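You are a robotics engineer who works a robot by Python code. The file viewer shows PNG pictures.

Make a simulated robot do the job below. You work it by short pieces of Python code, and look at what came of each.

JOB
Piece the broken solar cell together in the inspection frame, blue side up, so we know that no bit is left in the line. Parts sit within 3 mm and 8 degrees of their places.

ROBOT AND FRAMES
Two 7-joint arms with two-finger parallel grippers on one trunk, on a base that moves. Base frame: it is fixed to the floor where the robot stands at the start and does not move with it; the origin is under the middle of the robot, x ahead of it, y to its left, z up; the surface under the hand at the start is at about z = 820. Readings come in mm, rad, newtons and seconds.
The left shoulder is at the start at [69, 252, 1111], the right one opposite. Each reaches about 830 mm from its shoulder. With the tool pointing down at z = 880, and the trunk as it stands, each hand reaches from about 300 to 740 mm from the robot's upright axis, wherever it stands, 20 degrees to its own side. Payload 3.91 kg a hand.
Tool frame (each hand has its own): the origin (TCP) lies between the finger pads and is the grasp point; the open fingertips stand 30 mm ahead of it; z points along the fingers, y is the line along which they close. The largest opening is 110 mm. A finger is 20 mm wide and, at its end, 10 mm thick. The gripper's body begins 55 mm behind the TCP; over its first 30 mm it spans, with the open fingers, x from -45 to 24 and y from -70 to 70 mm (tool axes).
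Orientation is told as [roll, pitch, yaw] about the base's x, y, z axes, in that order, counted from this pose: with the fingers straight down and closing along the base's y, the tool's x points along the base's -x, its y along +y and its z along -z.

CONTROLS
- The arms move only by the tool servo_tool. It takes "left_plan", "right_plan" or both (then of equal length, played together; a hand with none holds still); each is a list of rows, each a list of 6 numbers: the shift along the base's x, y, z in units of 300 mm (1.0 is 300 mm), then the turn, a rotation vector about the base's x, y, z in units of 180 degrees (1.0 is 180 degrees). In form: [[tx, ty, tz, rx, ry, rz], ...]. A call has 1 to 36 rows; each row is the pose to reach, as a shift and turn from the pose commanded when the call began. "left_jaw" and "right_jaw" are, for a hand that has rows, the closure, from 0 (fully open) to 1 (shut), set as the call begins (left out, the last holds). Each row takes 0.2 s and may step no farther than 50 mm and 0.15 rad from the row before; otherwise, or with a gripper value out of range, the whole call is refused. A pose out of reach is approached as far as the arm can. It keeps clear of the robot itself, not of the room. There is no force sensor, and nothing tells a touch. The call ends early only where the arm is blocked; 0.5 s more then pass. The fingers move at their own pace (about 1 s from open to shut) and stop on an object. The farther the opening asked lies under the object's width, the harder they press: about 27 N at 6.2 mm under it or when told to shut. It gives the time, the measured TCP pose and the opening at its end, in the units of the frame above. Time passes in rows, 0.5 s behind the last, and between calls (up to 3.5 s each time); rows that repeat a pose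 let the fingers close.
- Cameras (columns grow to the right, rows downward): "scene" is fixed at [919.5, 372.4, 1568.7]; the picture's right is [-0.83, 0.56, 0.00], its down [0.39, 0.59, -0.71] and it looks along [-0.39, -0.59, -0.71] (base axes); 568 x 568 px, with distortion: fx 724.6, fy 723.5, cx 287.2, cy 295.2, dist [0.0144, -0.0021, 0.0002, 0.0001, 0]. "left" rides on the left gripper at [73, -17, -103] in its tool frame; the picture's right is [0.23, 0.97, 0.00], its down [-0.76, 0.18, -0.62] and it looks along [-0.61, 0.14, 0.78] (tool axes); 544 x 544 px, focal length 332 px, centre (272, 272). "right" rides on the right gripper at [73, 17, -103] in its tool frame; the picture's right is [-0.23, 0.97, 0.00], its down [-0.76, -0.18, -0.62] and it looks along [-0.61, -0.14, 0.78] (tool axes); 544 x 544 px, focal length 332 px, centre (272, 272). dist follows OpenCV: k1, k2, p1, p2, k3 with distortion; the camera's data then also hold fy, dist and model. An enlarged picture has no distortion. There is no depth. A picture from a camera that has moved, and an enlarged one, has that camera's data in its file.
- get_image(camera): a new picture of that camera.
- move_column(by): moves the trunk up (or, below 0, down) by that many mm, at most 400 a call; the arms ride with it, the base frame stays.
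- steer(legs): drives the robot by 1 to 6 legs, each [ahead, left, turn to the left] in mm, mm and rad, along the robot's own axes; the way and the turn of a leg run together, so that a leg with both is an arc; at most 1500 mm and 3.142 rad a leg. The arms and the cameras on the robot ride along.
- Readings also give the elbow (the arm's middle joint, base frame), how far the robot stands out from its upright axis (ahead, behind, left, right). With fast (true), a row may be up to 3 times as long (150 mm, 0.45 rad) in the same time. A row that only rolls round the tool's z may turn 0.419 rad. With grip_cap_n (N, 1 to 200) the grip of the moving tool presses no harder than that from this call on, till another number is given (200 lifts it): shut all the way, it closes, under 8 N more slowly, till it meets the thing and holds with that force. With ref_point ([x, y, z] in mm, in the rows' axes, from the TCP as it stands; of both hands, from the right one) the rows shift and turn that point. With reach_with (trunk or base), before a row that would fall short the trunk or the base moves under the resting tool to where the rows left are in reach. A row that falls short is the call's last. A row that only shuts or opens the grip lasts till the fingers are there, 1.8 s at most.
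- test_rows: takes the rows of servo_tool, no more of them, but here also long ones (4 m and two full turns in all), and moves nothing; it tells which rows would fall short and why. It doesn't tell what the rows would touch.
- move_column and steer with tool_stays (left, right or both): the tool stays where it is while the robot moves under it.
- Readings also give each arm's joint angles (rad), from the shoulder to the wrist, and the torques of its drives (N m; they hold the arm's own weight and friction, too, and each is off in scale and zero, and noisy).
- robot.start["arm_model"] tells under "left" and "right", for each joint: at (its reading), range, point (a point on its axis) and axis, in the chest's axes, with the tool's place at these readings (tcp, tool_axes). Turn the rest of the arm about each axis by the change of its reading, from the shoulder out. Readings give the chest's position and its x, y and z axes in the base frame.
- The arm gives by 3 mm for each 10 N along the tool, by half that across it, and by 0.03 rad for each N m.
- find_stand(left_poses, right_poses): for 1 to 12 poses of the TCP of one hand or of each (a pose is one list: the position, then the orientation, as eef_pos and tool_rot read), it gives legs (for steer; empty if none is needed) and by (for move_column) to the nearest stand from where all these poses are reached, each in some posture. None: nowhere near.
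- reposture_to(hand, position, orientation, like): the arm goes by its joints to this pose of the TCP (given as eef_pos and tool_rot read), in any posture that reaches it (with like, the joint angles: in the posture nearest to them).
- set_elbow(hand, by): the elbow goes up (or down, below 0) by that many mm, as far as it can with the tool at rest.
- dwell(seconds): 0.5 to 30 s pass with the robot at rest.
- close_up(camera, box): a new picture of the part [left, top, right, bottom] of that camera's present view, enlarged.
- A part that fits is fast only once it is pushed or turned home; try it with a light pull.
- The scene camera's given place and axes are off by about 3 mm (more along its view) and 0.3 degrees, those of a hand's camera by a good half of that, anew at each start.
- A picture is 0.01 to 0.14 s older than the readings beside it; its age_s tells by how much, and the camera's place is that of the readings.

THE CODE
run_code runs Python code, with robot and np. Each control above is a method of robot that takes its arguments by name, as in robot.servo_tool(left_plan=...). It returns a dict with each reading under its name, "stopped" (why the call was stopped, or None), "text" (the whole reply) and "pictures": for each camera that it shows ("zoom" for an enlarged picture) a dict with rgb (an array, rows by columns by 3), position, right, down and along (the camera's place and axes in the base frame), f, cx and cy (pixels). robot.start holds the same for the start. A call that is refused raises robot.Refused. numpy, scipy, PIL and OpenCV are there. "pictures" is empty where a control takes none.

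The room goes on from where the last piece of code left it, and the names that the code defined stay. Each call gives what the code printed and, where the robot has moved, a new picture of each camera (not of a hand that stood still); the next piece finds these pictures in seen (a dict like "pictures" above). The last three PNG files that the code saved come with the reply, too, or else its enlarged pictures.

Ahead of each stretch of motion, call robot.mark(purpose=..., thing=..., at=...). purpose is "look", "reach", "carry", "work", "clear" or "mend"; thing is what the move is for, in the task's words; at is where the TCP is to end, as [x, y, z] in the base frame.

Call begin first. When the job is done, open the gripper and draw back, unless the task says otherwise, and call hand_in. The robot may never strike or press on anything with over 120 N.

Request:
begin()

```text
The code runs in /workdir/runs/start0.
time: 0.0
left_eef_pos: [430.8, 32.9, 1114.4]
left_tool_rot: [0.0, 0.0, 0.002]
left_finger_gap: 110.3
left_joint angles: [2.234, 0.26, -1.164, 1.712, 1.805, -1.984, 1.536]
left_joint torques: [16.76, 1.01, 7.43, -1.34, 0.17, 0.04, 0.16]
left_elbow: [395.2, 311.6, 1172.7]
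right_eef_pos: [482.0, -345.6, 1095.5]
right_tool_rot: [0.0, 0.0, -0.001]
right_finger_gap: 109.8
right_joint angles: [2.222, 1.012, -1.232, 1.74, -1.401, 2.011, -2.36]
right_joint torques: [13.83, -0.67, 8.22, -0.64, -0.12, -0.03, -0.02]
right_elbow: [268.2, -520.7, 1149.6]
trunk travel left (down, up): [-375.0, 139.0]
robot x, y, heading: [-2.4, -0.3, 0.004]
stands out: [536.0, 300.0, 378.0, 594.0]
chest position: [50.8, 0.5, 1120.5]
chest axes: [[0.8749, 0.0, -0.4843], [0.0, 1.0, 0.0], [0.4843, 0.0, 0.8749]]
at 0 s; pictures: scene, right, left
```

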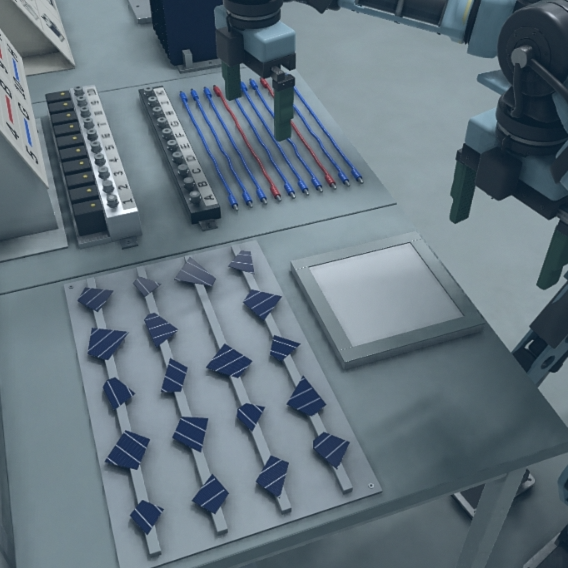

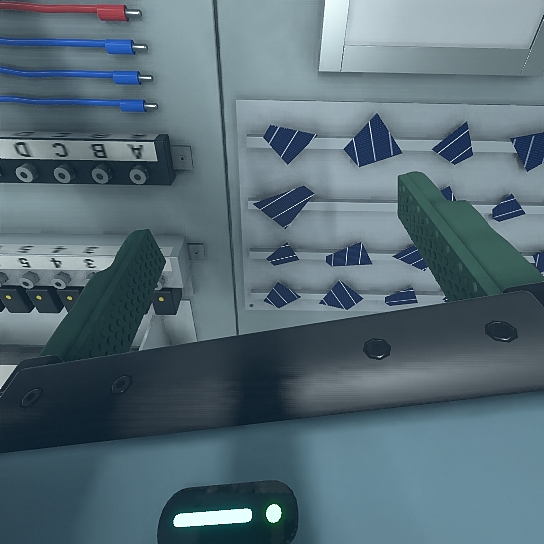

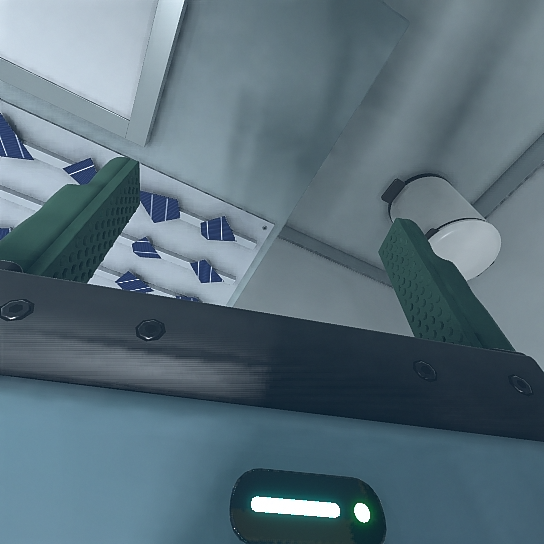

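```python
import numpy as np, cv2
from PIL import Image
print(robot.start.keys())
print(robot.start['text'])
for k,p in robot.start['pictures'].items():
    print(k,{a:(b if a!='rgb' else b.shape) for a,b in p.items()})
print(robot.start['arm_model'])
z=robot.close_up(camera='scene',box=[50,220,400,570])
print(z['text'])
print({a:(b if a!='rgb' else b.shape) for a,b in z['pictures']['zoom'].items()})
z2=robot.close_up(camera='scene',box=[280,200,500,420])
```

```text
dict_keys(['stopped', 'text', 'time', 'left_eef_pos', 'left_tool_rot', 'left_finger_gap', 'left_joint angles', 'left_joint torques', 'left_elbow', 'right_eef_pos', 'right_tool_rot', 'right_finger_gap', 'right_joint angles', 'right_joint torques', 'right_elbow', 'trunk travel left (down, up)', 'robot x, y, heading', 'stands out', 'chest position', 'chest axes', 'pictures', 'arm_model'])
time: 0.0
left_eef_pos: [430.8, 32.9, 1114.4]
left_tool_rot: [0.0, 0.0, 0.002]
left_finger_gap: 110.3
left_joint angles: [2.234, 0.26, -1.164, 1.712, 1.805, -1.984, 1.536]
left_joint torques: [16.76, 1.01, 7.43, -1.34, 0.17, 0.04, 0.16]
left_elbow: [395.2, 311.6, 1172.7]
right_eef_pos: [482.0, -345.6, 1095.5]
right_tool_rot: [0.0, 0.0, -0.001]
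right_finger_gap: 109.8
right_joint angles: [2.222, 1.012, -1.232, 1.74, -1.401, 2.011, -2.36]
right_joint torques: [13.83, -0.67, 8.22, -0.64, -0.12, -0.03, -0.02]
right_elbow: [268.2, -520.7, 1149.6]
trunk travel left (down, up): [-375.0, 139.0]
robot x, y, heading: [-2.4, -0.3, 0.004]
stands out: [536.0, 300.0, 378.0, 594.0]
chest position: [50.8, 0.5, 1120.5]
chest axes: [[0.8749, 0.0, -0.4843], [0.0, 1.0, 0.0], [0.4843, 0.0, 0.8749]]
scene {'position': array([ 919.5,  372.4, 1568.7]), 'right': array([-0.8306,  0.5568,  0.    ]), 'down': array([ 0.3938,  0.5874, -0.7071]), 'along': array([-0.3937, -0.5873, -0.7071]), 'f': 724.6, 'cx': 287.2, 'cy': 295.2, 'fy': 723.5, 'dist': array([ 0.0144, -0.0021,  0.0002,  0.0001,  0.    ]), 'model': 'radial', 'age_s': 0.048, 'rgb': (568, 568, 3)}
right {'position': array([ 410.5, -327.9, 1199.2]), 'right': array([ 2.292e-01,  9.734e-01, -5.000e-04]), 'down': array([ 0.7623, -0.1791,  0.622 ]), 'along': array([ 0.6053, -0.1429, -0.7831]), 'f': 332.2, 'cx': 272.0, 'cy': 272.0, 'age_s': 0.048, 'rgb': (544, 544, 3)}
left {'position': array([ 357.2,   16.8, 1217.9]), 'right': array([-0.2295,  0.9733,  0.    ]), 'down': array([0.7614, 0.1795, 0.6229]), 'along': array([ 0.6063,  0.143 , -0.7823]), 'f': 332.2, 'cx': 272.0, 'cy': 272.0, 'age_s': 0.016, 'rgb': (544, 544, 3)}
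{'left': {'at': [2.23472, 0.25918, -1.16379, 1.71269, 1.8038, -1.98426, 1.53589], 'range': [[-1.15192, 2.96706], [-0.40143, 2.56563], [-2.56563, 2.56563], [0.03491, 2.51327], [-2.86234, 2.86234], [-2.00713, 2.00713], [-3.00197, 3.00197]], 'point': [[20.0, 182.0, 0.0], [20.0, 252.0, 0.0], [96.0, 277.6, 59.5], [271.6, 310.7, 211.9], [277.7, 224.6, 267.7], [243.1, 33.5, 344.6], [269.7, 33.4, 296.5]], 'axis': [[0.0, -1.0, 0.0], [-0.6162, 0.0, 0.7876], [-0.7612, -0.2564, -0.5956], [0.6458, -0.3826, -0.6607], [0.1655, 0.915, -0.368], [-0.8743, -0.0365, -0.4839], [-0.4843, 0.0004, 0.8749]], 'slides': [False, False, False, False, False, False, False], 'tcp': [335.1, 33.4, 178.4], 'tool_axes': [[-0.8749, -0.0016, -0.4843], [-0.0011, 1.0, -0.0011], [0.4843, -0.0004, -0.8749]]}, 'right': {'at': [2.22233, 1.01177, -1.23203, 1.74079, -1.4022, 2.00992, -2.36003], 'range': [[-1.15192, 2.96706], [-0.40143, 2.56563], [-2.56563, 2.56563], [0.03491, 2.51327], [-2.86234, 2.86234], [-2.00713, 2.00713], [-3.00197, 3.00197]], 'point': [[20.0, -182.0, 0.0], [20.0, -252.0, 0.0], [62.1, -336.6, 32.1], [173.4, -519.1, 129.5], [223.1, -479.1, 210.0], [297.6, -346.1, 352.9], [324.3, -346.1, 304.8]], 'axis': [[0.0, -1.0, 0.0], [0.6064, 0.0, -0.7952], [0.4217, -0.8478, 0.3216], [-0.796, -0.1763, 0.5791], [0.3566, 0.6365, 0.6839], [-0.6157, 0.7107, -0.3403], [0.4843, 0.0007, -0.8749]], 'slides': [False, False, False, False, False, False, False], 'tcp': [389.6, -346.0, 186.7], 'tool_axes': [[-0.8749, 0.0012, -0.4843], [0.0007, 1.0, 0.0012], [0.4843, 0.0007, -0.8749]]}}
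Traceback (most recent call last):
  File "code1", line 9, in <module>
    z=robot.close_up(camera='scene',box=[50,220,400,570])
Refused: 570 is not a number from 0 to 568
at 0 s; pictures: none, as the robot has not moved
```

```python
z=robot.close_up(camera='scene',box=[50,218,400,568])
print(z['text'])
print({a:(b if a!='rgb' else b.shape) for a,b in z['pictures']['zoom'].items()})
z2=robot.close_up(camera='scene',box=[280,200,500,420])
z3=robot.close_up(camera='right',box=[230,30,544,344])
```

```text
1.62 times; it has an f, cx and cy of its own
{'position': array([ 919.5,  372.4, 1568.7]), 'right': array([-0.8306,  0.5568,  0.    ]), 'down': array([ 0.3938,  0.5874, -0.7071]), 'along': array([-0.3937, -0.5873, -0.7071]), 'f': 1176.4, 'cx': 384.7, 'cy': 125.5, 'age_s': 0.048, 'rgb': (568, 568, 3)}
at 0 s; pictures: 002_zoom.png, 003_zoom.png, 004_zoom.png
```

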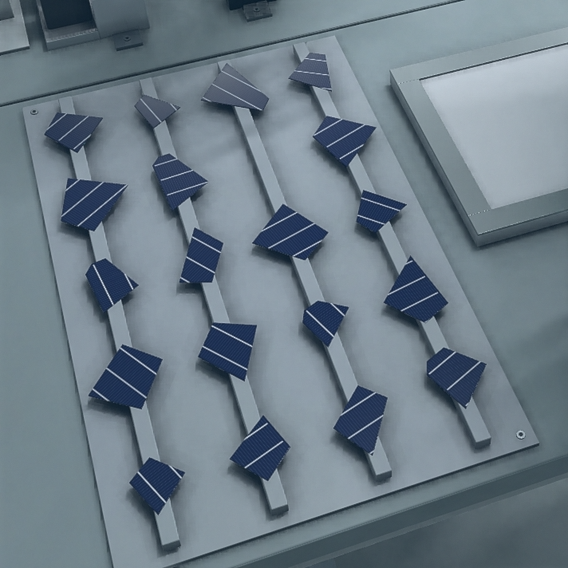

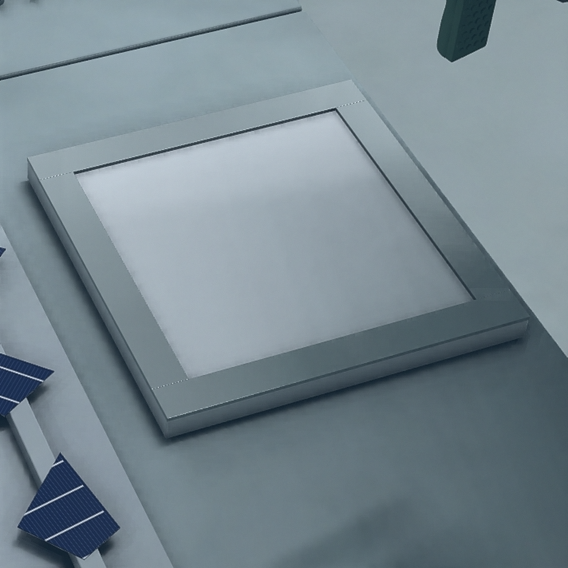

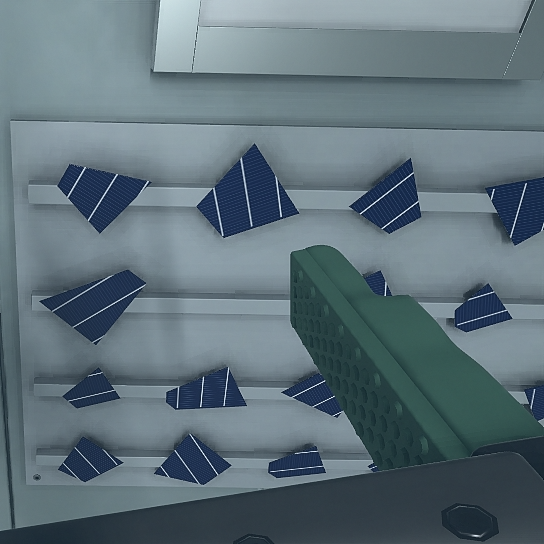

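```python
z=robot.close_up(camera='scene',box=[95,470,190,565])
z=robot.close_up(camera='scene',box=[275,405,370,500])
z=robot.close_up(camera='right',box=[330,100,420,190])
```

```text
at 0 s; pictures: 005_zoom.png, 006_zoom.png, 007_zoom.png
```

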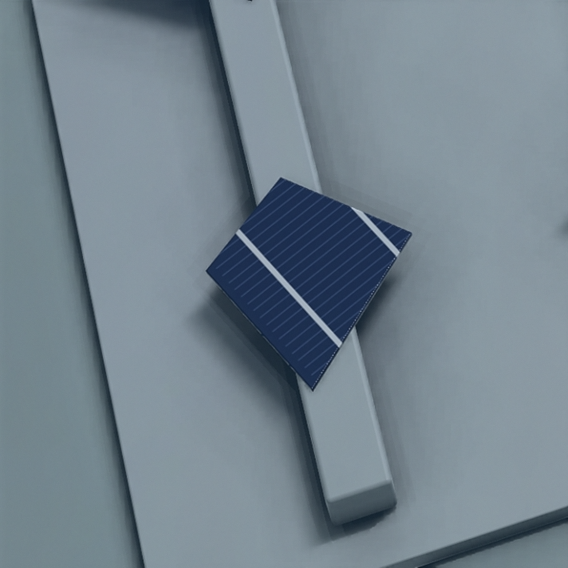

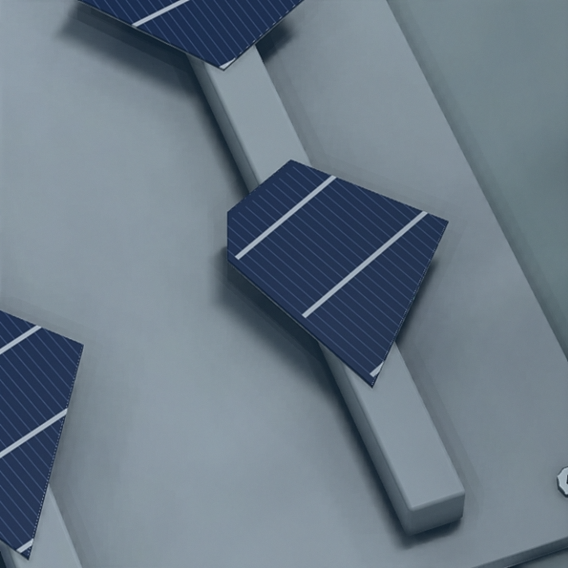

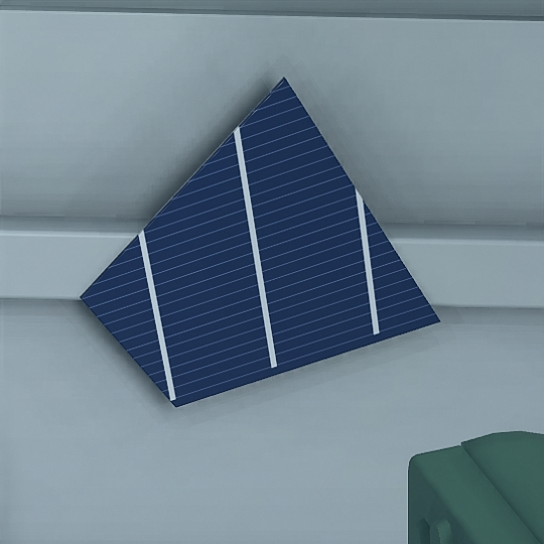

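```python
import pickle, os
def ray(p,uv):
    uv=np.atleast_2d(np.array(uv,float))
    if 'dist' in p and p.get('dist') is not None:
        K=np.array([[p['f'],0,p['cx']],[0,p.get('fy',p['f']),p['cy']],[0,0,1]])
        n=cv2.undistortPoints(uv.reshape(-1,1,2),K,np.array(p['dist'])).reshape(-1,2)
    else:
        n=(uv-[p['cx'],p['cy']])/[p['f'],p.get('fy',p['f'])]
    d=n[:,:1]*p['right']+n[:,1:]*p['down']+p['along']
    return d/np.linalg.norm(d,axis=1,keepdims=True)
def onz(p,uv,z):
    d=ray(p,uv); t=(z-p['position'][2])/d[:,2]
    return p['position']+d*t[:,None]
def proj(p,X):
    X=np.atleast_2d(np.array(X,float))-p['position']
    x=X@p['right']/(X@p['along']); y=X@p['down']/(X@p['along'])
    if 'dist' in p and p.get('dist') is not None:
        k1,k2,p1,p2,k3=p['dist']; r2=x*x+y*y; s=1+k1*r2+k2*r2*r2+k3*r2**3
        x,y=x*s+2*p1*x*y+p2*(r2+2*x*x), y*s+p1*(r2+2*y*y)+2*p2*x*y
    return np.c_[x*p['f']+p['cx'],y*p.get('fy',p['f'])+p['cy']]
def tri(obs):
    A=np.zeros((3,3));b=np.zeros(3)
    for p,uv in obs:
        d=ray(p,uv)[0]; M=np.eye(3)-np.outer(d,d); A+=M; b+=M@p['position']
    X=np.linalg.solve(A,b)
    res=[np.linalg.norm(np.cross(X-p['position'],ray(p,uv)[0])) for p,uv in obs]
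    return X,res
S0=robot.start['pictures']
cen=[(96,297),(107,343),(119,392),(129,450),(146,516),(147,286),(161,330),(175,377),(191,433),(211,493),(196,273),(229,361),(250,416),(273,476),(242,261),(262,305),(285,348),(306,398),(331,448)]
ZS=[]
for c in cen:
    w=80
    l=min(max(c[0]-w//2,0),568-w); t=min(max(c[1]-w//2,0),568-w)
    ZS.append(robot.close_up(camera='scene',box=[l,t,l+w,t+w])['pictures']['zoom'])
print(ZS[0]['f'],ZS[0]['rgb'].shape)
def sheet(ims,n,s,name):
    R=(len(ims)+n-1)//n
    o=np.zeros((R*s,n*s,3),np.uint8)
    for i,im in enumerate(ims):
        t=cv2.resize(im,(s,s),interpolation=cv2.INTER_AREA)
        cv2.putText(t,str(i),(5,22),cv2.FONT_HERSHEY_SIMPLEX,0.8,(255,255,0),2)
        o[i//n*s:i//n*s+s,i%n*s:i%n*s+s]=t
    Image.fromarray(o).save(name)
sheet([z['rgb'] for z in ZS],5,320,'sheet.png')
print(os.getcwd())
```

```text
5140.2 (568, 568, 3)
/workdir/runs/start0
at 0 s; pictures: sheet.png
```

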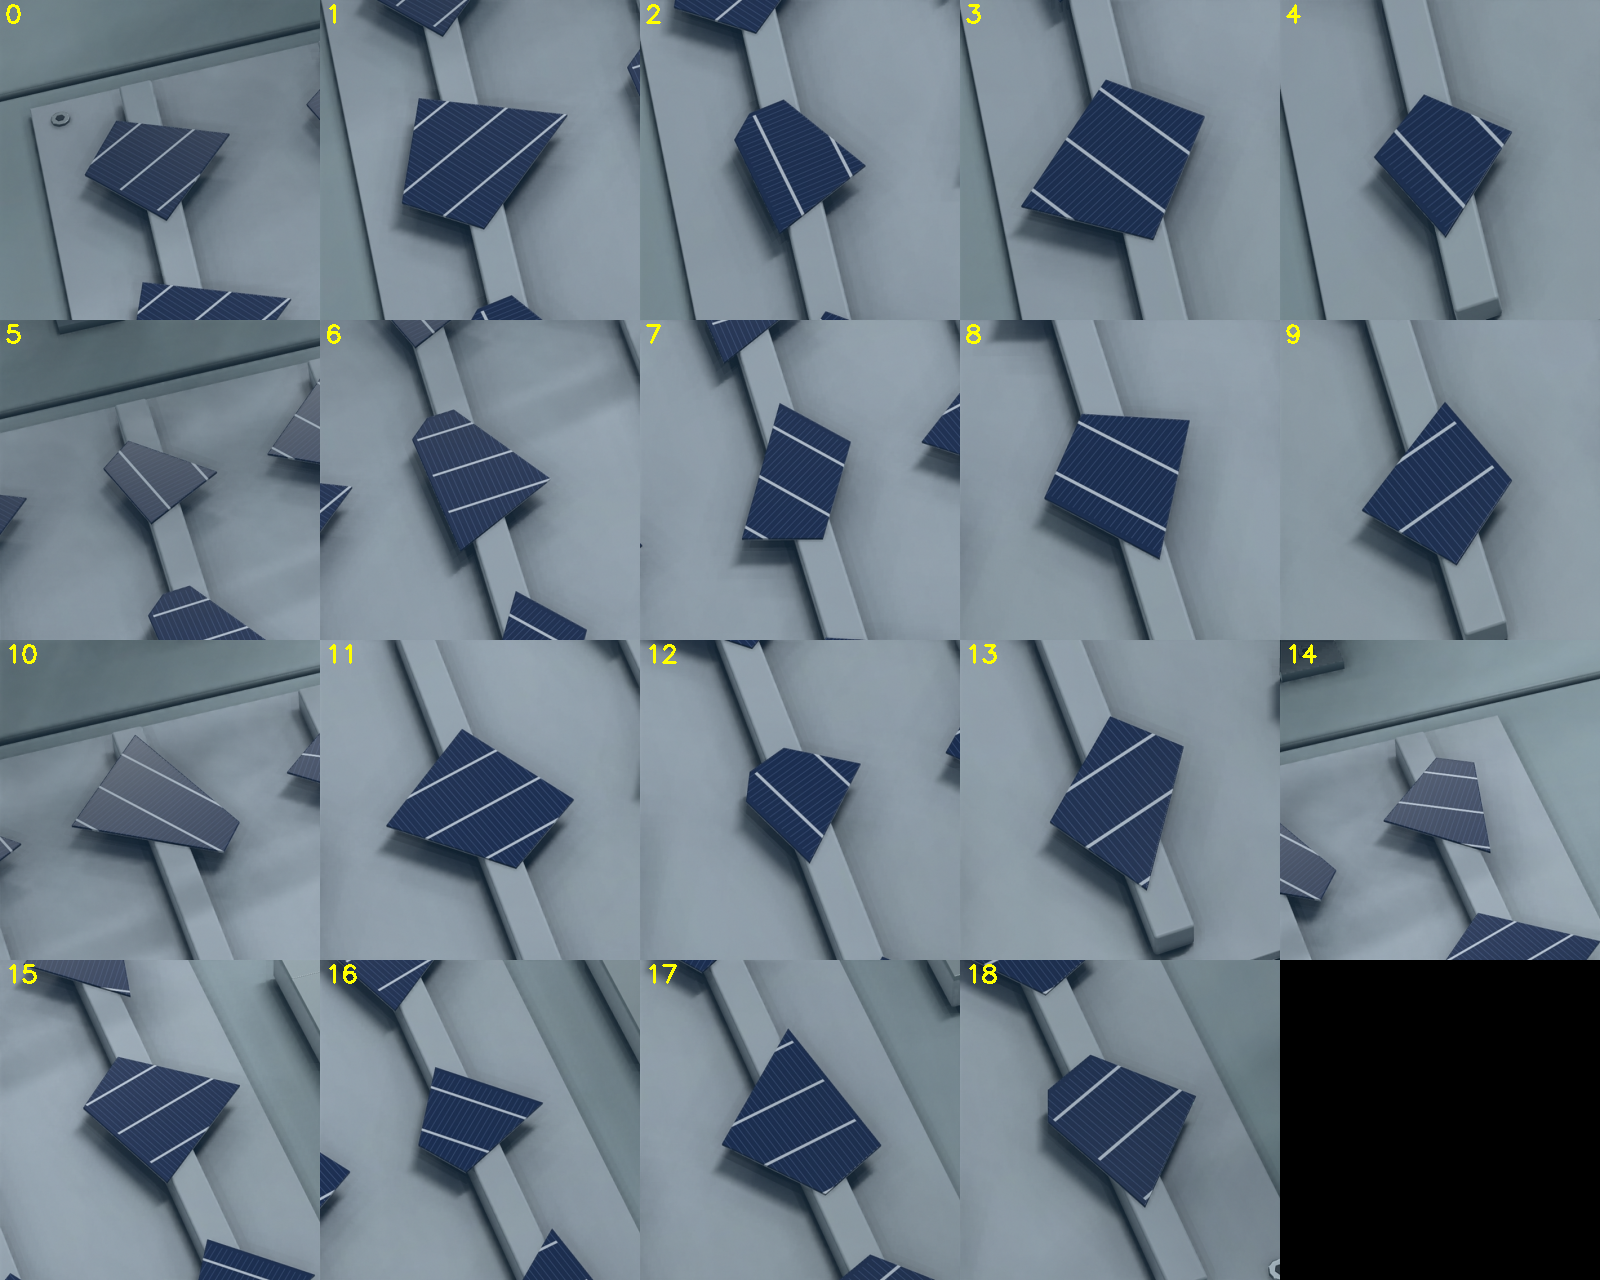

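```python
from scipy.ndimage import map_coordinates, gaussian_filter
man={0:[(117,121),(229,133),(166,219),(85,174)],
1:[(419,99),(567,115),(484,228),(402,203)],
2:[(783,99),(865,166),(781,232),(735,140),(749,115)],
3:[(1106,80),(1204,116),(1153,239),(1021,206)],
4:[(1424,95),(1512,131),(1445,236),(1374,157)],
5:[(128,441),(217,472),(151,522),(104,468)],
6:[(454,409),(550,479),(461,551),(412,438),(428,416)],
7:[(780,403),(850,441),(823,538),(742,539)],
8:[(1082,414),(1189,420),(1160,558),(1045,498)],
9:[(1445,402),(1511,480),(1457,564),(1362,510)],
10:[(135,735),(239,821),(223,852),(72,825)],
11:[(462,729),(574,799),(516,867),(386,825)],
12:[(784,747),(860,763),(810,862),(747,801),(750,771)],
13:[(1111,716),(1183,746),(1147,889),(1050,822)],
14:[(1436,757),(1474,762),(1491,852),(1384,821)],
15:[(118,1057),(240,1085),(167,1183),(83,1107)],
16:[(435,1067),(543,1103),(467,1172),(418,1144)],
17:[(788,1029),(881,1145),(826,1194),(722,1144)],
18:[(1090,1055),(1196,1096),(1145,1206),(1048,1120),(1048,1089)]}
def refine(rgb,poly,w=6,it=2,sig=0.8):
    im=rgb.astype(float)
    g=gaussian_filter(im[...,1],sig)
    P=np.array(poly,float)
    for _ in range(it):
        n=len(P); c=P.mean(0); L=[]
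        for i in range(n):
            a,b=P[i],P[(i+1)%n]; t=(b-a); l=np.linalg.norm(t); t/=l; nr=np.array([t[1],-t[0]])
            if nr@(a-c)<0: nr=-nr
            ss=np.linspace(0.1*l,0.9*l,max(10,int(l*0.8)))
            ds=np.arange(-w,w+.01,0.25)
            pts=a+ss[:,None,None]*t+ds[None,:,None]*nr
            v=map_coordinates(g,[pts[...,1],pts[...,0]],order=1,mode='nearest')
            gr=np.gradient(v,axis=1)
            k=np.argmax(gr[:,1:-1],1)+1
            r=np.arange(len(k)); y0,y1,y2=gr[r,k-1],gr[r,k],gr[r,k+1]
            d=ds[k]+0.25*np.clip(0.5*(y0-y2)/np.minimum(y0-2*y1+y2,-1e-9),-1,1)
            best=None
            rs=np.random.RandomState(0)
            for q in range(100):
                j=rs.choice(len(ss),2,replace=False)
                if abs(ss[j[0]]-ss[j[1]])<0.2*l: continue
                co=np.polyfit(ss[j],d[j],1); inl=np.abs(np.polyval(co,ss)-d)<0.5
                if best is None or inl.sum()>best.sum(): best=inl
            co=np.polyfit(ss[best],d[best],1)
            p0=a+co[1]*nr; p1=a+l*t+np.polyval(co,l)*nr
            L.append(np.cross([*p0,1],[*p1,1]))
        Q=[]
        for i in range(n):
            x=np.cross(L[i-1],L[i]); Q.append(x[:2]/x[2])
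        P=np.array(Q); w=max(3,w/2)
    return P
PS=[];ims=[]
for i in range(19):
    P=(np.array(man[i])-[i%5*320,i//5*320]+0.5)*568/320-0.5
    Q=refine(ZS[i]['rgb'],P)
    PS.append(Q)
    im=ZS[i]['rgb'].copy()
    for j,q in enumerate(Q):
        cv2.circle(im,tuple(np.round(q*16).astype(int)),3*16,(255,0,0),1,cv2.LINE_AA,4)
        cv2.putText(im,str(j),tuple((q+(q-Q.mean(0))*0.2-[6,-6]).astype(int)),0,0.8,(255,255,255),2)
    ims.append(im[80:490,80:490])
sheet(ims,5,380,'sheet.png')
# right camera tiles
ZR={}
cr={14:(288,143),15:(373,141),16:(453,145),17:(528,150),10:(284,206),5:(282,254),6:(349,255),0:(281,295),1:(341,296),2:(401,297),12:(508,207)}
for i,c in cr.items():
    w=84
    l=min(max(c[0]-w//2,0),544-w); t=min(max(c[1]-w//2,0),544-w)
    ZR[i]=robot.close_up(camera='right',box=[l,t,l+w,t+w])['pictures']['zoom']
cl={18:(217,229),17:(160,206),13:(206,271),12:(145,247),16:(82,172),8:(133,283)}
ZL={}
for i,c in cl.items():
    w=70
    l=min(max(c[0]-w//2,0),544-w); t=min(max(c[1]-w//2,0),544-w)
    ZL[i]=robot.close_up(camera='left',box=[l,t,l+w,t+w])['pictures']['zoom']
sheet([z['rgb'] for z in ZR.values()]+[z['rgb'] for z in ZL.values()],5,320,'sheet2.png')
```

```text
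at 0 s; pictures: sheet.png, sheet2.png
```

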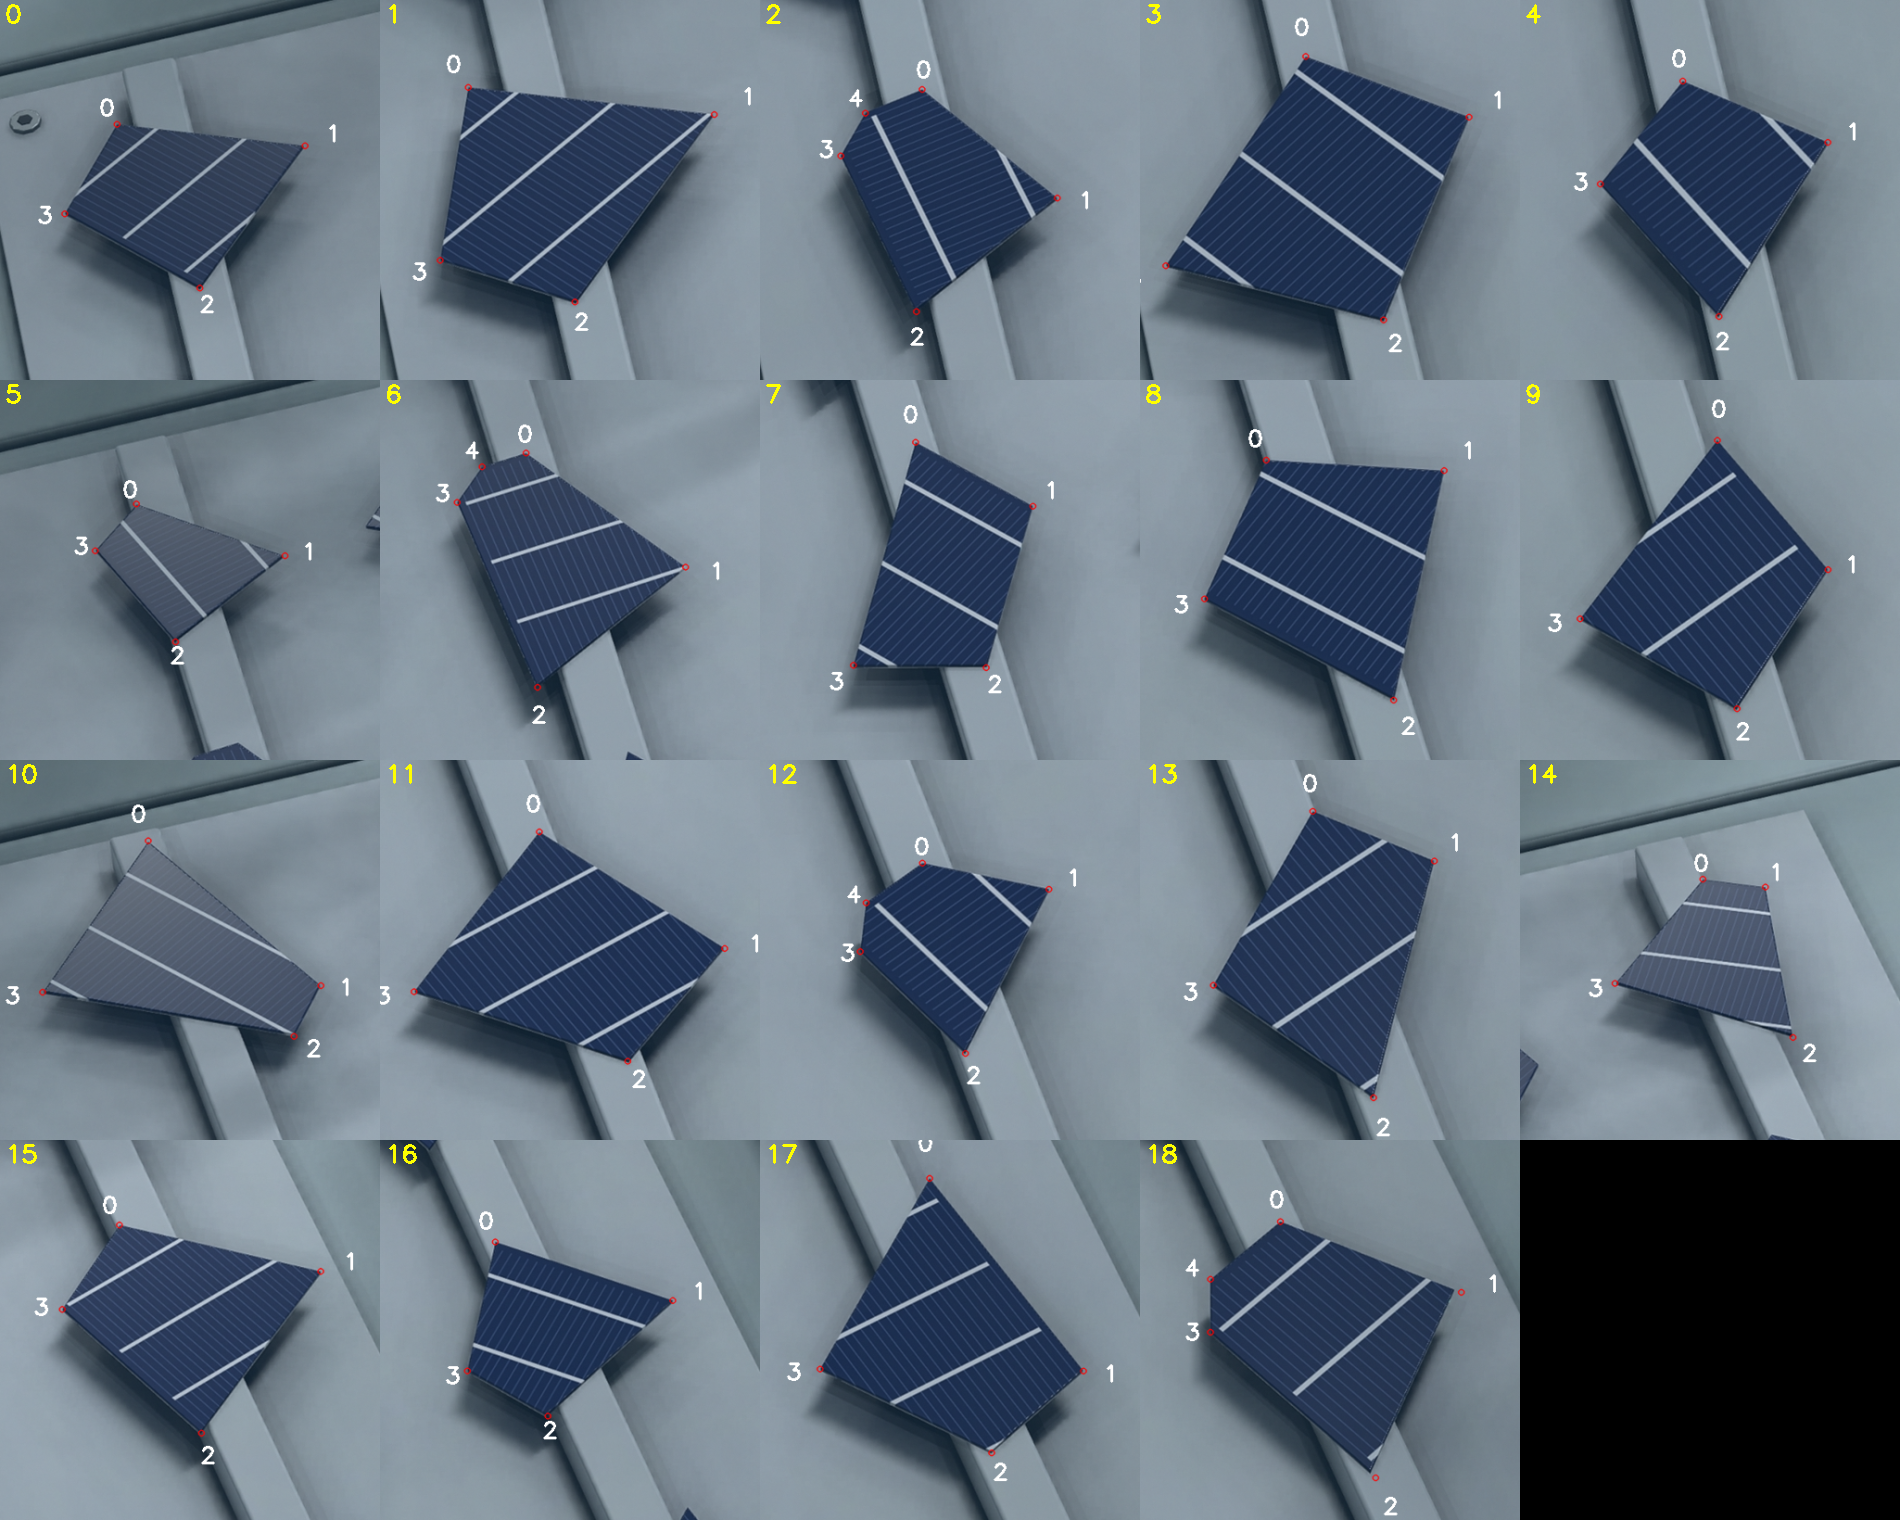

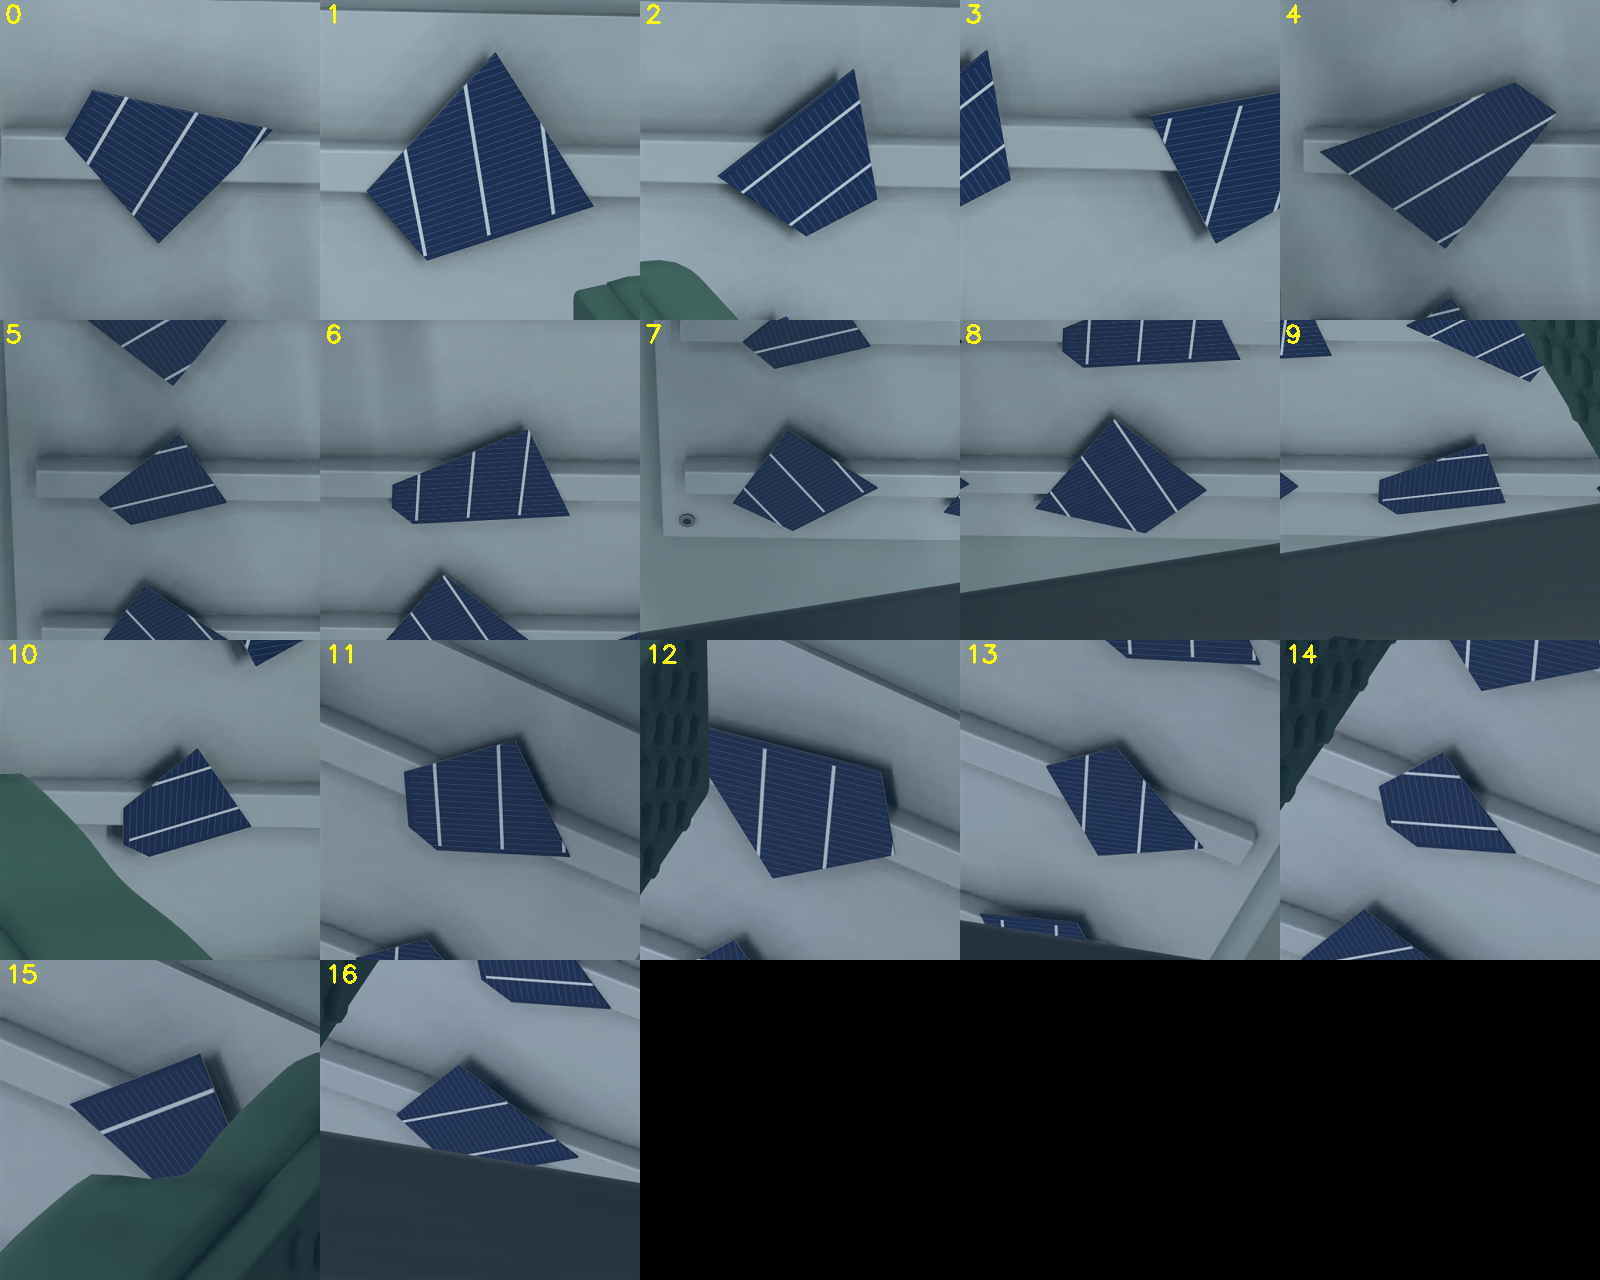

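```python
mr={14:(0,[(65,138),(93,90),(272,129),(158,243)]),15:(1,[(366,191),(495,52),(594,206),(427,260)]),16:(2,[(718,176),(854,69),(877,199),(806,236)]),
10:(4,[(1320,151),(1515,82),(1556,112),(1445,248)]),5:(5,[(99,498),(180,434),(227,502),(131,524)]),6:(6,[(392,485),(529,429),(570,516),(412,523),(392,507)]),
0:(7,[(733,502),(788,429),(878,488),(793,531)]),1:(8,[(1035,508),(1114,418),(1207,490),(1145,533)]),2:(9,[(1380,480),(1484,443),(1505,502),(1397,514),(1378,502)]),12:(10,[(124,807),(198,748),(251,826),(149,856),(123,844)])}
ml={18:(11,[(404,771),(516,739),(570,857),(436,850),(408,826)]),13:(13,[(1046,766),(1117,746),(1204,848),(1098,855)]),12:(14,[(1379,786),(1444,752),(1516,853),(1416,846),(1387,824)])}
PR={};PL={}
np.set_printoptions(precision=2,suppress=True,linewidth=160)
for M,Z,O,nm in((mr,ZR,PR,'R'),(ml,ZL,PL,'L')):
    for i,(t,P) in M.items():
        P=(np.array(P)-[t%5*320,t//5*320]+0.5)*544/320-0.5
        O[i]=refine(Z[i]['rgb'],P,w=4)
        r=[tri([(ZS[i],a),(Z[i],b)]) for a,b in zip(PS[i],O[i])]
        print(nm,i,np.mean([x[0] for x in r],0),np.array([x[0][2] for x in r]),np.array([x[1][0] for x in r]))
for a,b in zip(PR[12],PL[12]): print(tri([(ZR[12],a),(ZL[12],b)]))
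FZ={}
for k,(cam,c,w) in {'s_a':('scene',(303,268),60),'s_b':('scene',(411,241),60),'s_c':('scene',(470,320),60),'s_d':('scene',(350,355),60),'r_a':('right',(338,50),80),'l_d':('left',(135,125),80),'r_d':('right',(504,50),80),'s_p':('scene',(365,485),60),'l_p':('left',(262,235),60)}.items():
    FZ[k]=robot.close_up(camera=cam,box=[c[0]-w//2,c[1]-w//2,c[0]+w//2,c[1]+w//2])['pictures']['zoom']
sheet([z['rgb'] for z in FZ.values()],3,560,'sheet.png')
```

```text
R 14 [ 522.28 -340.1   830.4 ] [830.37 830.36 830.32 830.54] [0.58 0.47 0.55 0.63]
R 15 [ 549.05 -250.76  831.49] [831.17 831.52 831.77 831.5 ] [0.42 0.18 0.51 0.53]
R 16 [ 572.21 -160.01  832.42] [832.07 832.49 832.59 832.51] [0.25 0.03 0.4  0.32]
R 10 [ 595.6  -350.31  830.97] [830.81 831.02 830.86 831.18] [1.01 0.86 0.78 1.09]
R 5 [ 670.71 -375.17  831.44] [831.21 831.49 831.63 831.43] [1.33 1.51 1.45 1.43]
R 6 [ 692.32 -293.76  832.04] [831.77 832.1  832.25 832.12 831.97] [1.08 1.08 1.36 1.28 1.25]
R 0 [ 742.96 -392.55  831.89] [831.61 831.91 832.14 831.91] [1.75 1.67 1.5  1.75]
R 1 [ 765.89 -302.4   832.42] [832.01 832.41 832.68 832.59] [1.64 1.48 1.27 1.52]
R 2 [ 786.86 -221.4   832.88] [832.57 832.91 833.05 833.07 832.82] [1.13 1.15 1.47 1.36 1.36]
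R 12 [665.92 -94.84 833.26] [832.93 833.18 833.43 833.41 833.36] [0.49 0.36 0.59 0.59 0.58]
L 18 [608.94  -4.81 826.25] [825.86 826.28 826.22 826.44 826.42] [0.49 0.97 0.77 0.52 0.54]
L 13 [683.29  -8.99 826.96] [826.6  826.74 827.3  827.2 ] [0.76 0.61 0.29 0.69]
L 12 [ 663.24 -100.22  826.28] [825.99 826.07 826.54 826.45 826.37] [1.26 1.08 0.91 1.24 1.27]
(array([ 653.23, -113.29,  836.47]), [np.float64(3.253413393111212), np.float64(3.2534133931112534)])
(array([636.82, -94.54, 836.45]), [np.float64(3.2975465031741535), np.float64(3.297546503174165)])
(array([670.03, -71.88, 835.83]), [np.float64(3.3054286119529968), np.float64(3.305428611952952)])
(array([ 673.68, -102.28,  836.73]), [np.float64(3.282536479929038), np.float64(3.282536479929343)])
(array([ 666.98, -111.19,  836.79]), [np.float64(3.2972443791384007), np.float64(3.2972443791384953)])
at 0 s; pictures: sheet.png
```

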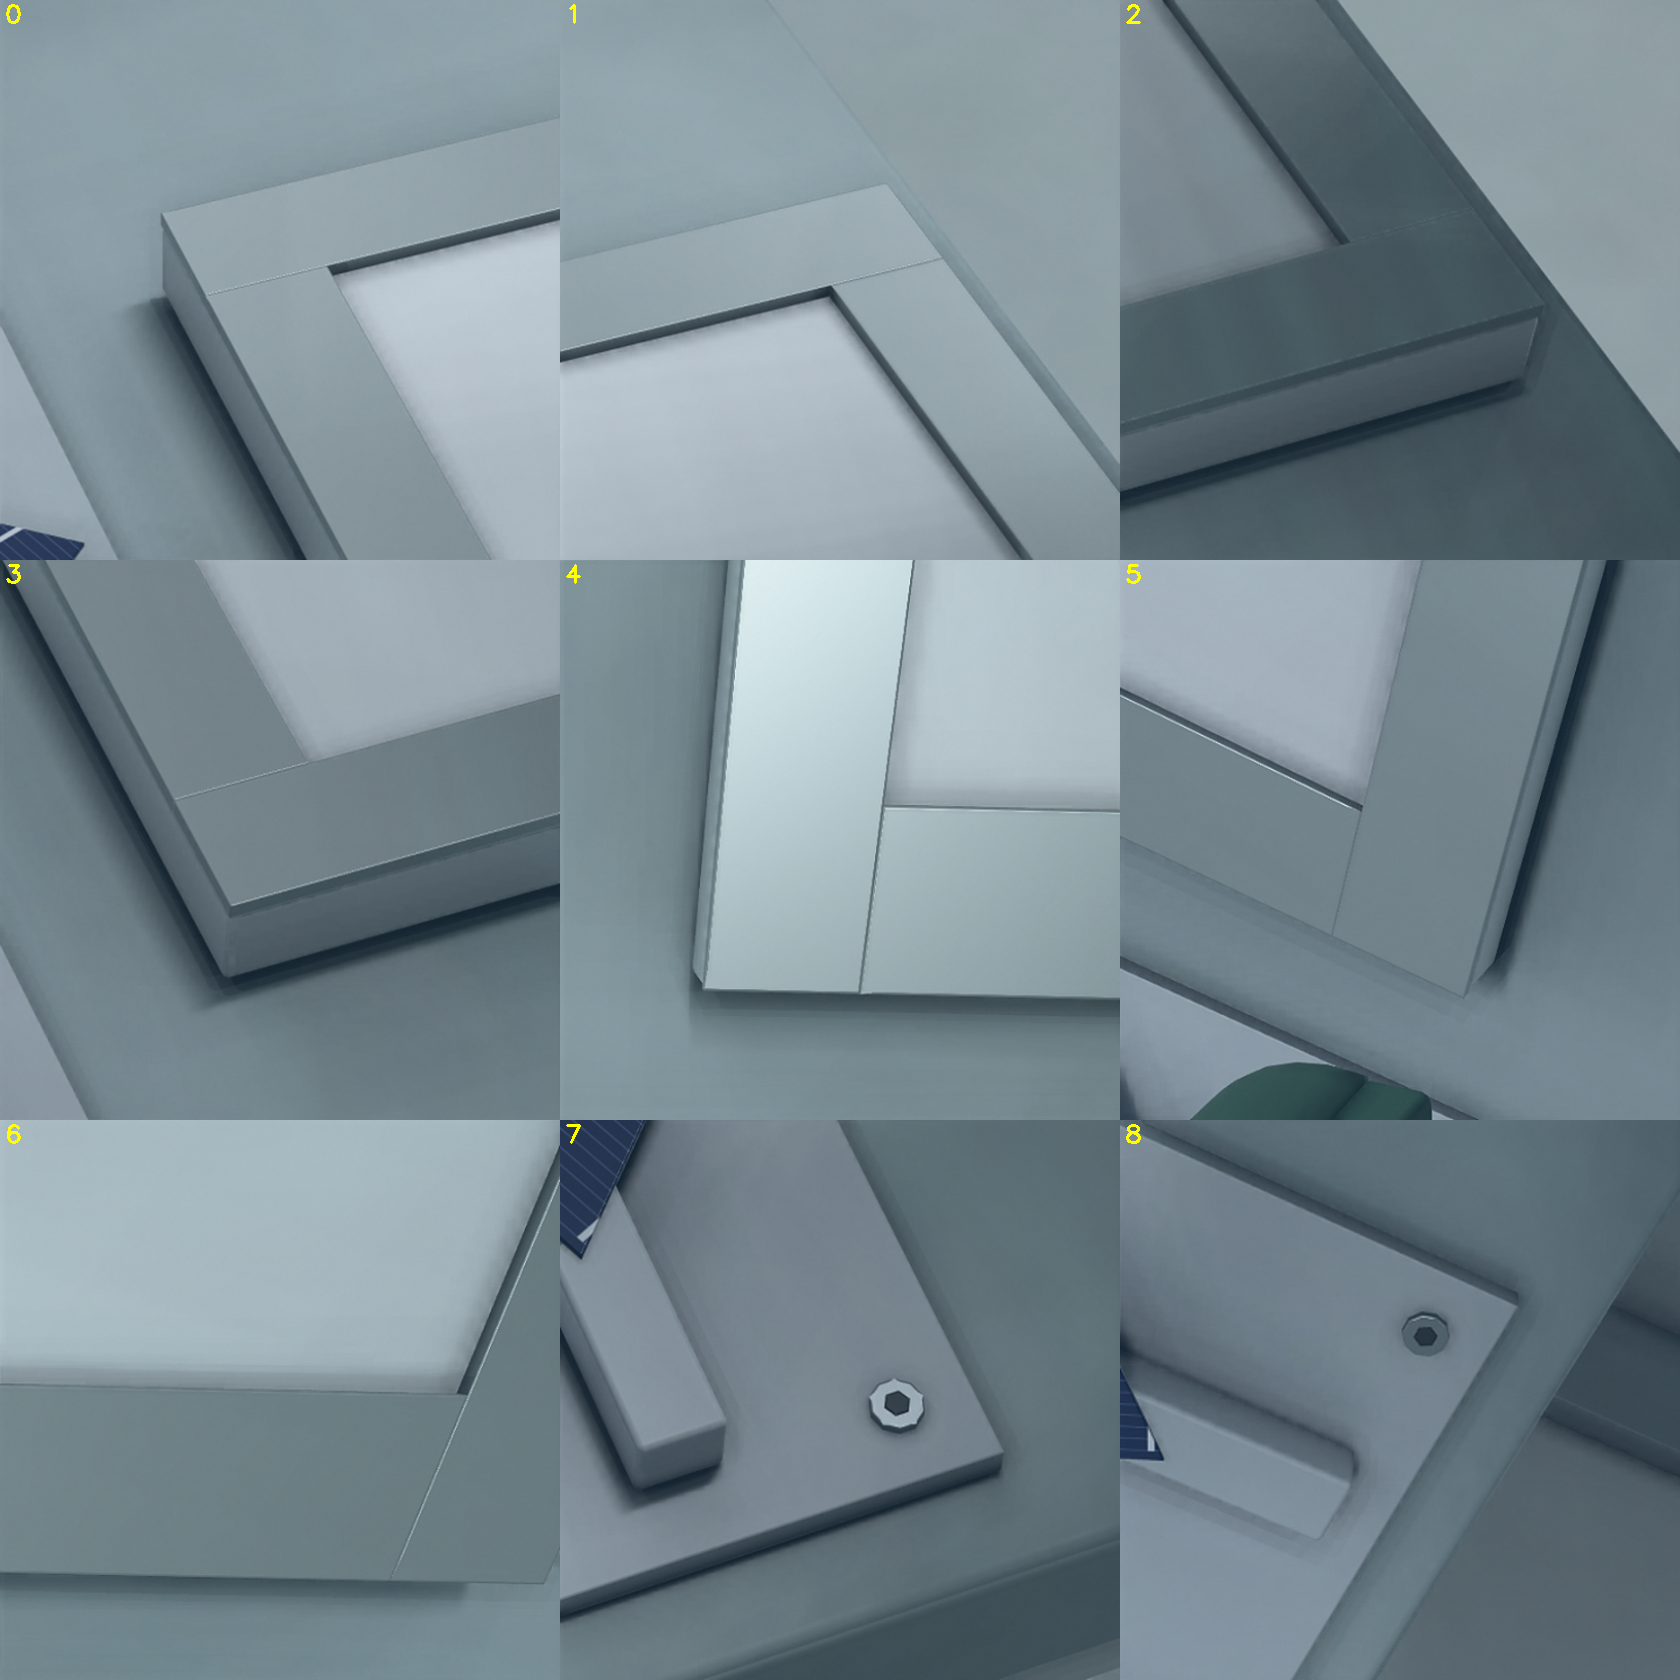

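```python
zt=832.0
W=[onz(ZS[i],PS[i],zt)[:,:2] for i in range(19)]
def area(P): return 0.5*np.sum(P[:,0]*np.roll(P[:,1],-1)-P[:,1]*np.roll(P[:,0],-1))
def centroid(P):
    x,y=P[:,0],P[:,1]; x1,y1=np.roll(x,-1),np.roll(y,-1); c=x*y1-x1*y
    return np.array([((x+x1)*c).sum(),((y+y1)*c).sum()])/(3*c.sum())
def rect(p,c,z,half=40,s=6,ang=0):
    n=int(2*half*s); u=(np.arange(n)-n/2+.5)/s
    X,Y=np.meshgrid(u,-u); ca,sa=np.cos(ang),np.sin(ang)
    P=np.stack([c[0]+ca*X-sa*Y,c[1]+sa*X+ca*Y,np.full_like(X,z)],-1).reshape(-1,3)
    uv=proj(p,P).reshape(n,n,2).astype(np.float32)
    return cv2.remap(p['rgb'],uv[...,0],uv[...,1],cv2.INTER_CUBIC)
from scipy.optimize import minimize_scalar
ANG=[];ims=[]
for i in range(19):
    c=centroid(W[i]); s=6
    im=rect(ZS[i],c,zt)
    pp=np.c_[(W[i]-c)[:,0]*s+240-.5,-(W[i]-c)[:,1]*s+240-.5]
    m=np.zeros((480,480),np.uint8); cv2.fillPoly(m,[np.round(pp).astype(np.int32)],1); m=cv2.erode(m,np.ones((13,13)))
    g=im[...,1].astype(float); g=g-np.median(g[m>0]); wgt=np.clip(g-25,0,None)*m
    yy,xx=np.nonzero(wgt); w_=wgt[yy,xx]; X=(xx-239.5)/s; Y=-(yy-239.5)/s
    def sc(a):
        d=-np.sin(a)*X+np.cos(a)*Y
        h,_=np.histogram(d,bins=800,range=(-40,40),weights=w_); h=gaussian_filter(h,3); return (h**2).sum()
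    aa=np.radians(np.arange(0,180,0.1)); a=aa[np.argmax([sc(x) for x in aa])]
    ANG.append(a)
    E=np.roll(W[i],-1,0)-W[i]
    print(i,c,'area %.0f'%area(W[i]),'bus %.1f'%np.degrees(a),'len',np.linalg.norm(E,axis=1),'ang',(np.degrees(np.arctan2(E[:,1],E[:,0])-a)+90)%180-90)
    ims.append(rect(ZS[i],c,zt,ang=a))
print(sum(abs(area(w)) for w in W))
sheet(ims,5,380,'sheet.png')
fc={'s_a':(327,266),'s_b':(831-560,286),'s_c':(1350-1120,243),'s_d':(311,762-560)}
for zz in (834,838):
    F=np.array([onz(FZ[k],(np.array(v)+.5)*568/560-.5,zz)[0] for k,v in fc.items()])
    print(F,np.linalg.norm(np.roll(F,-1,0)-F,axis=1))
```

```text
0 [ 741.18 -389.24] area -1507 bus 22.2 len [43.28 45.87 40.17 28.42] ang [-65.04  14.66 -89.68  22.07]
1 [ 763.19 -302.3 ] area -2084 bus 20.0 len [53.23 54.51 31.18 47.47] ang [-62.1   14.47 -74.4   40.19]
2 [ 785.2  -215.12] area -1164 bus 85.6 len [40.47 34.98 42.41 10.88 11.72] ang [ 19.48 -69.74   0.12 -44.99 -89.18]
3 [ 809.57 -128.16] area -1725 bus 108.8 len [34.48 43.16 41.77 47.81] ang [ 14.88 -65.24  22.15 -74.58]
4 [829.21 -40.97] area -837 bus 100.5 len [28.45 34.22 32.98 22.03] ang [ 22.05 -68.68   0.07 -74.64]
5 [ 669.42 -371.  ] area -917 bus 93.3 len [39.23 33.97 36.01 16.68] ang [ 27.6  -74.45   0.25 -61.87]
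6 [ 691.44 -283.99] area -1600 bus 170.6 len [49.99 42.54 56.78 11.09  9.73] ang [-65.66  26.68 -89.84  45.07   0.12]
7 [ 713.46 -197.08] area -1269 bus 112.8 len [30.18 40.38 25.69 56.32] ang [  0.09 -63.94  32.11 -62.33]
8 [ 735.41 -109.95] area -1485 bus 116.0 len [33.56 50.08 42.23 31.74] ang [ 26.13 -65.85  -0.41 -74.67]
9 [757.42 -22.83] area -1095 bus 5.6 len [32.65 29.33 32.43 40.25] ang [-89.85  22.55 -70.24  19.4 ]
10 [ 597.82 -353.02] area -2049 bus 110.5 len [64.96 16.97 58.96 53.97] ang [-12.58 -70.83  21.79 -74.72]
11 [ 641.66 -179.03] area -1949 bus 2.2 len [49.88 33.89 46.75 47.7 ] ang [-74.47  21.77 -58.06  26.05]
12 [663.6  -91.82] area -877 bus 98.4 len [24.94 39.73 30.54 11.17 13.81] ang [ 33.61 -63.7   -0.19 -45.04  89.77]
13 [685.57  -4.72] area -1226 bus 3.2 len [24.   47.49 35.31 38.77] ang [-62.22  40.25 -74.65  27.45]
14 [ 524.94 -335.15] area -1267 bus 135.6 len [14.96 51.66 44.91 40.29] ang [ -0.02 -70.48 -12.99  73.36]
15 [ 547.97 -247.86] area -1871 bus 6.2 len [46.8  54.37 48.02 28.54] ang [-58.05  22.62 -89.79  26.21]
16 [ 569.89 -160.84] area -1083 bus 122.5 len [40.   39.88 20.18 35.35] ang [ -0.08  74.02 -12.26 -74.75]
17 [591.81 -73.71] area -1636 bus 177.5 len [54.67 25.99 37.49 50.95] ang [-89.89  15.09 -62.31  33.66]
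18 [608.99   3.23] area -1362 bus 9.8 len [35.74 42.13 41.16 11.26 18.14] ang [-68.95  21.89  89.8   44.93  -0.15]
27005.15088154758
[[ 450.79 -270.86  834.  ]
 [ 287.18 -229.47  834.  ]
 [ 328.1   -66.16  834.  ]
 [ 491.24 -107.54  834.  ]] [168.77 168.35 168.3  168.26]
[[ 453.34 -267.36  838.  ]
 [ 290.62 -226.19  838.  ]
 [ 331.32  -63.77  838.  ]
 [ 493.57 -104.93  838.  ]] [167.85 167.44 167.39 167.34]
at 0 s; pictures: sheet.png
```

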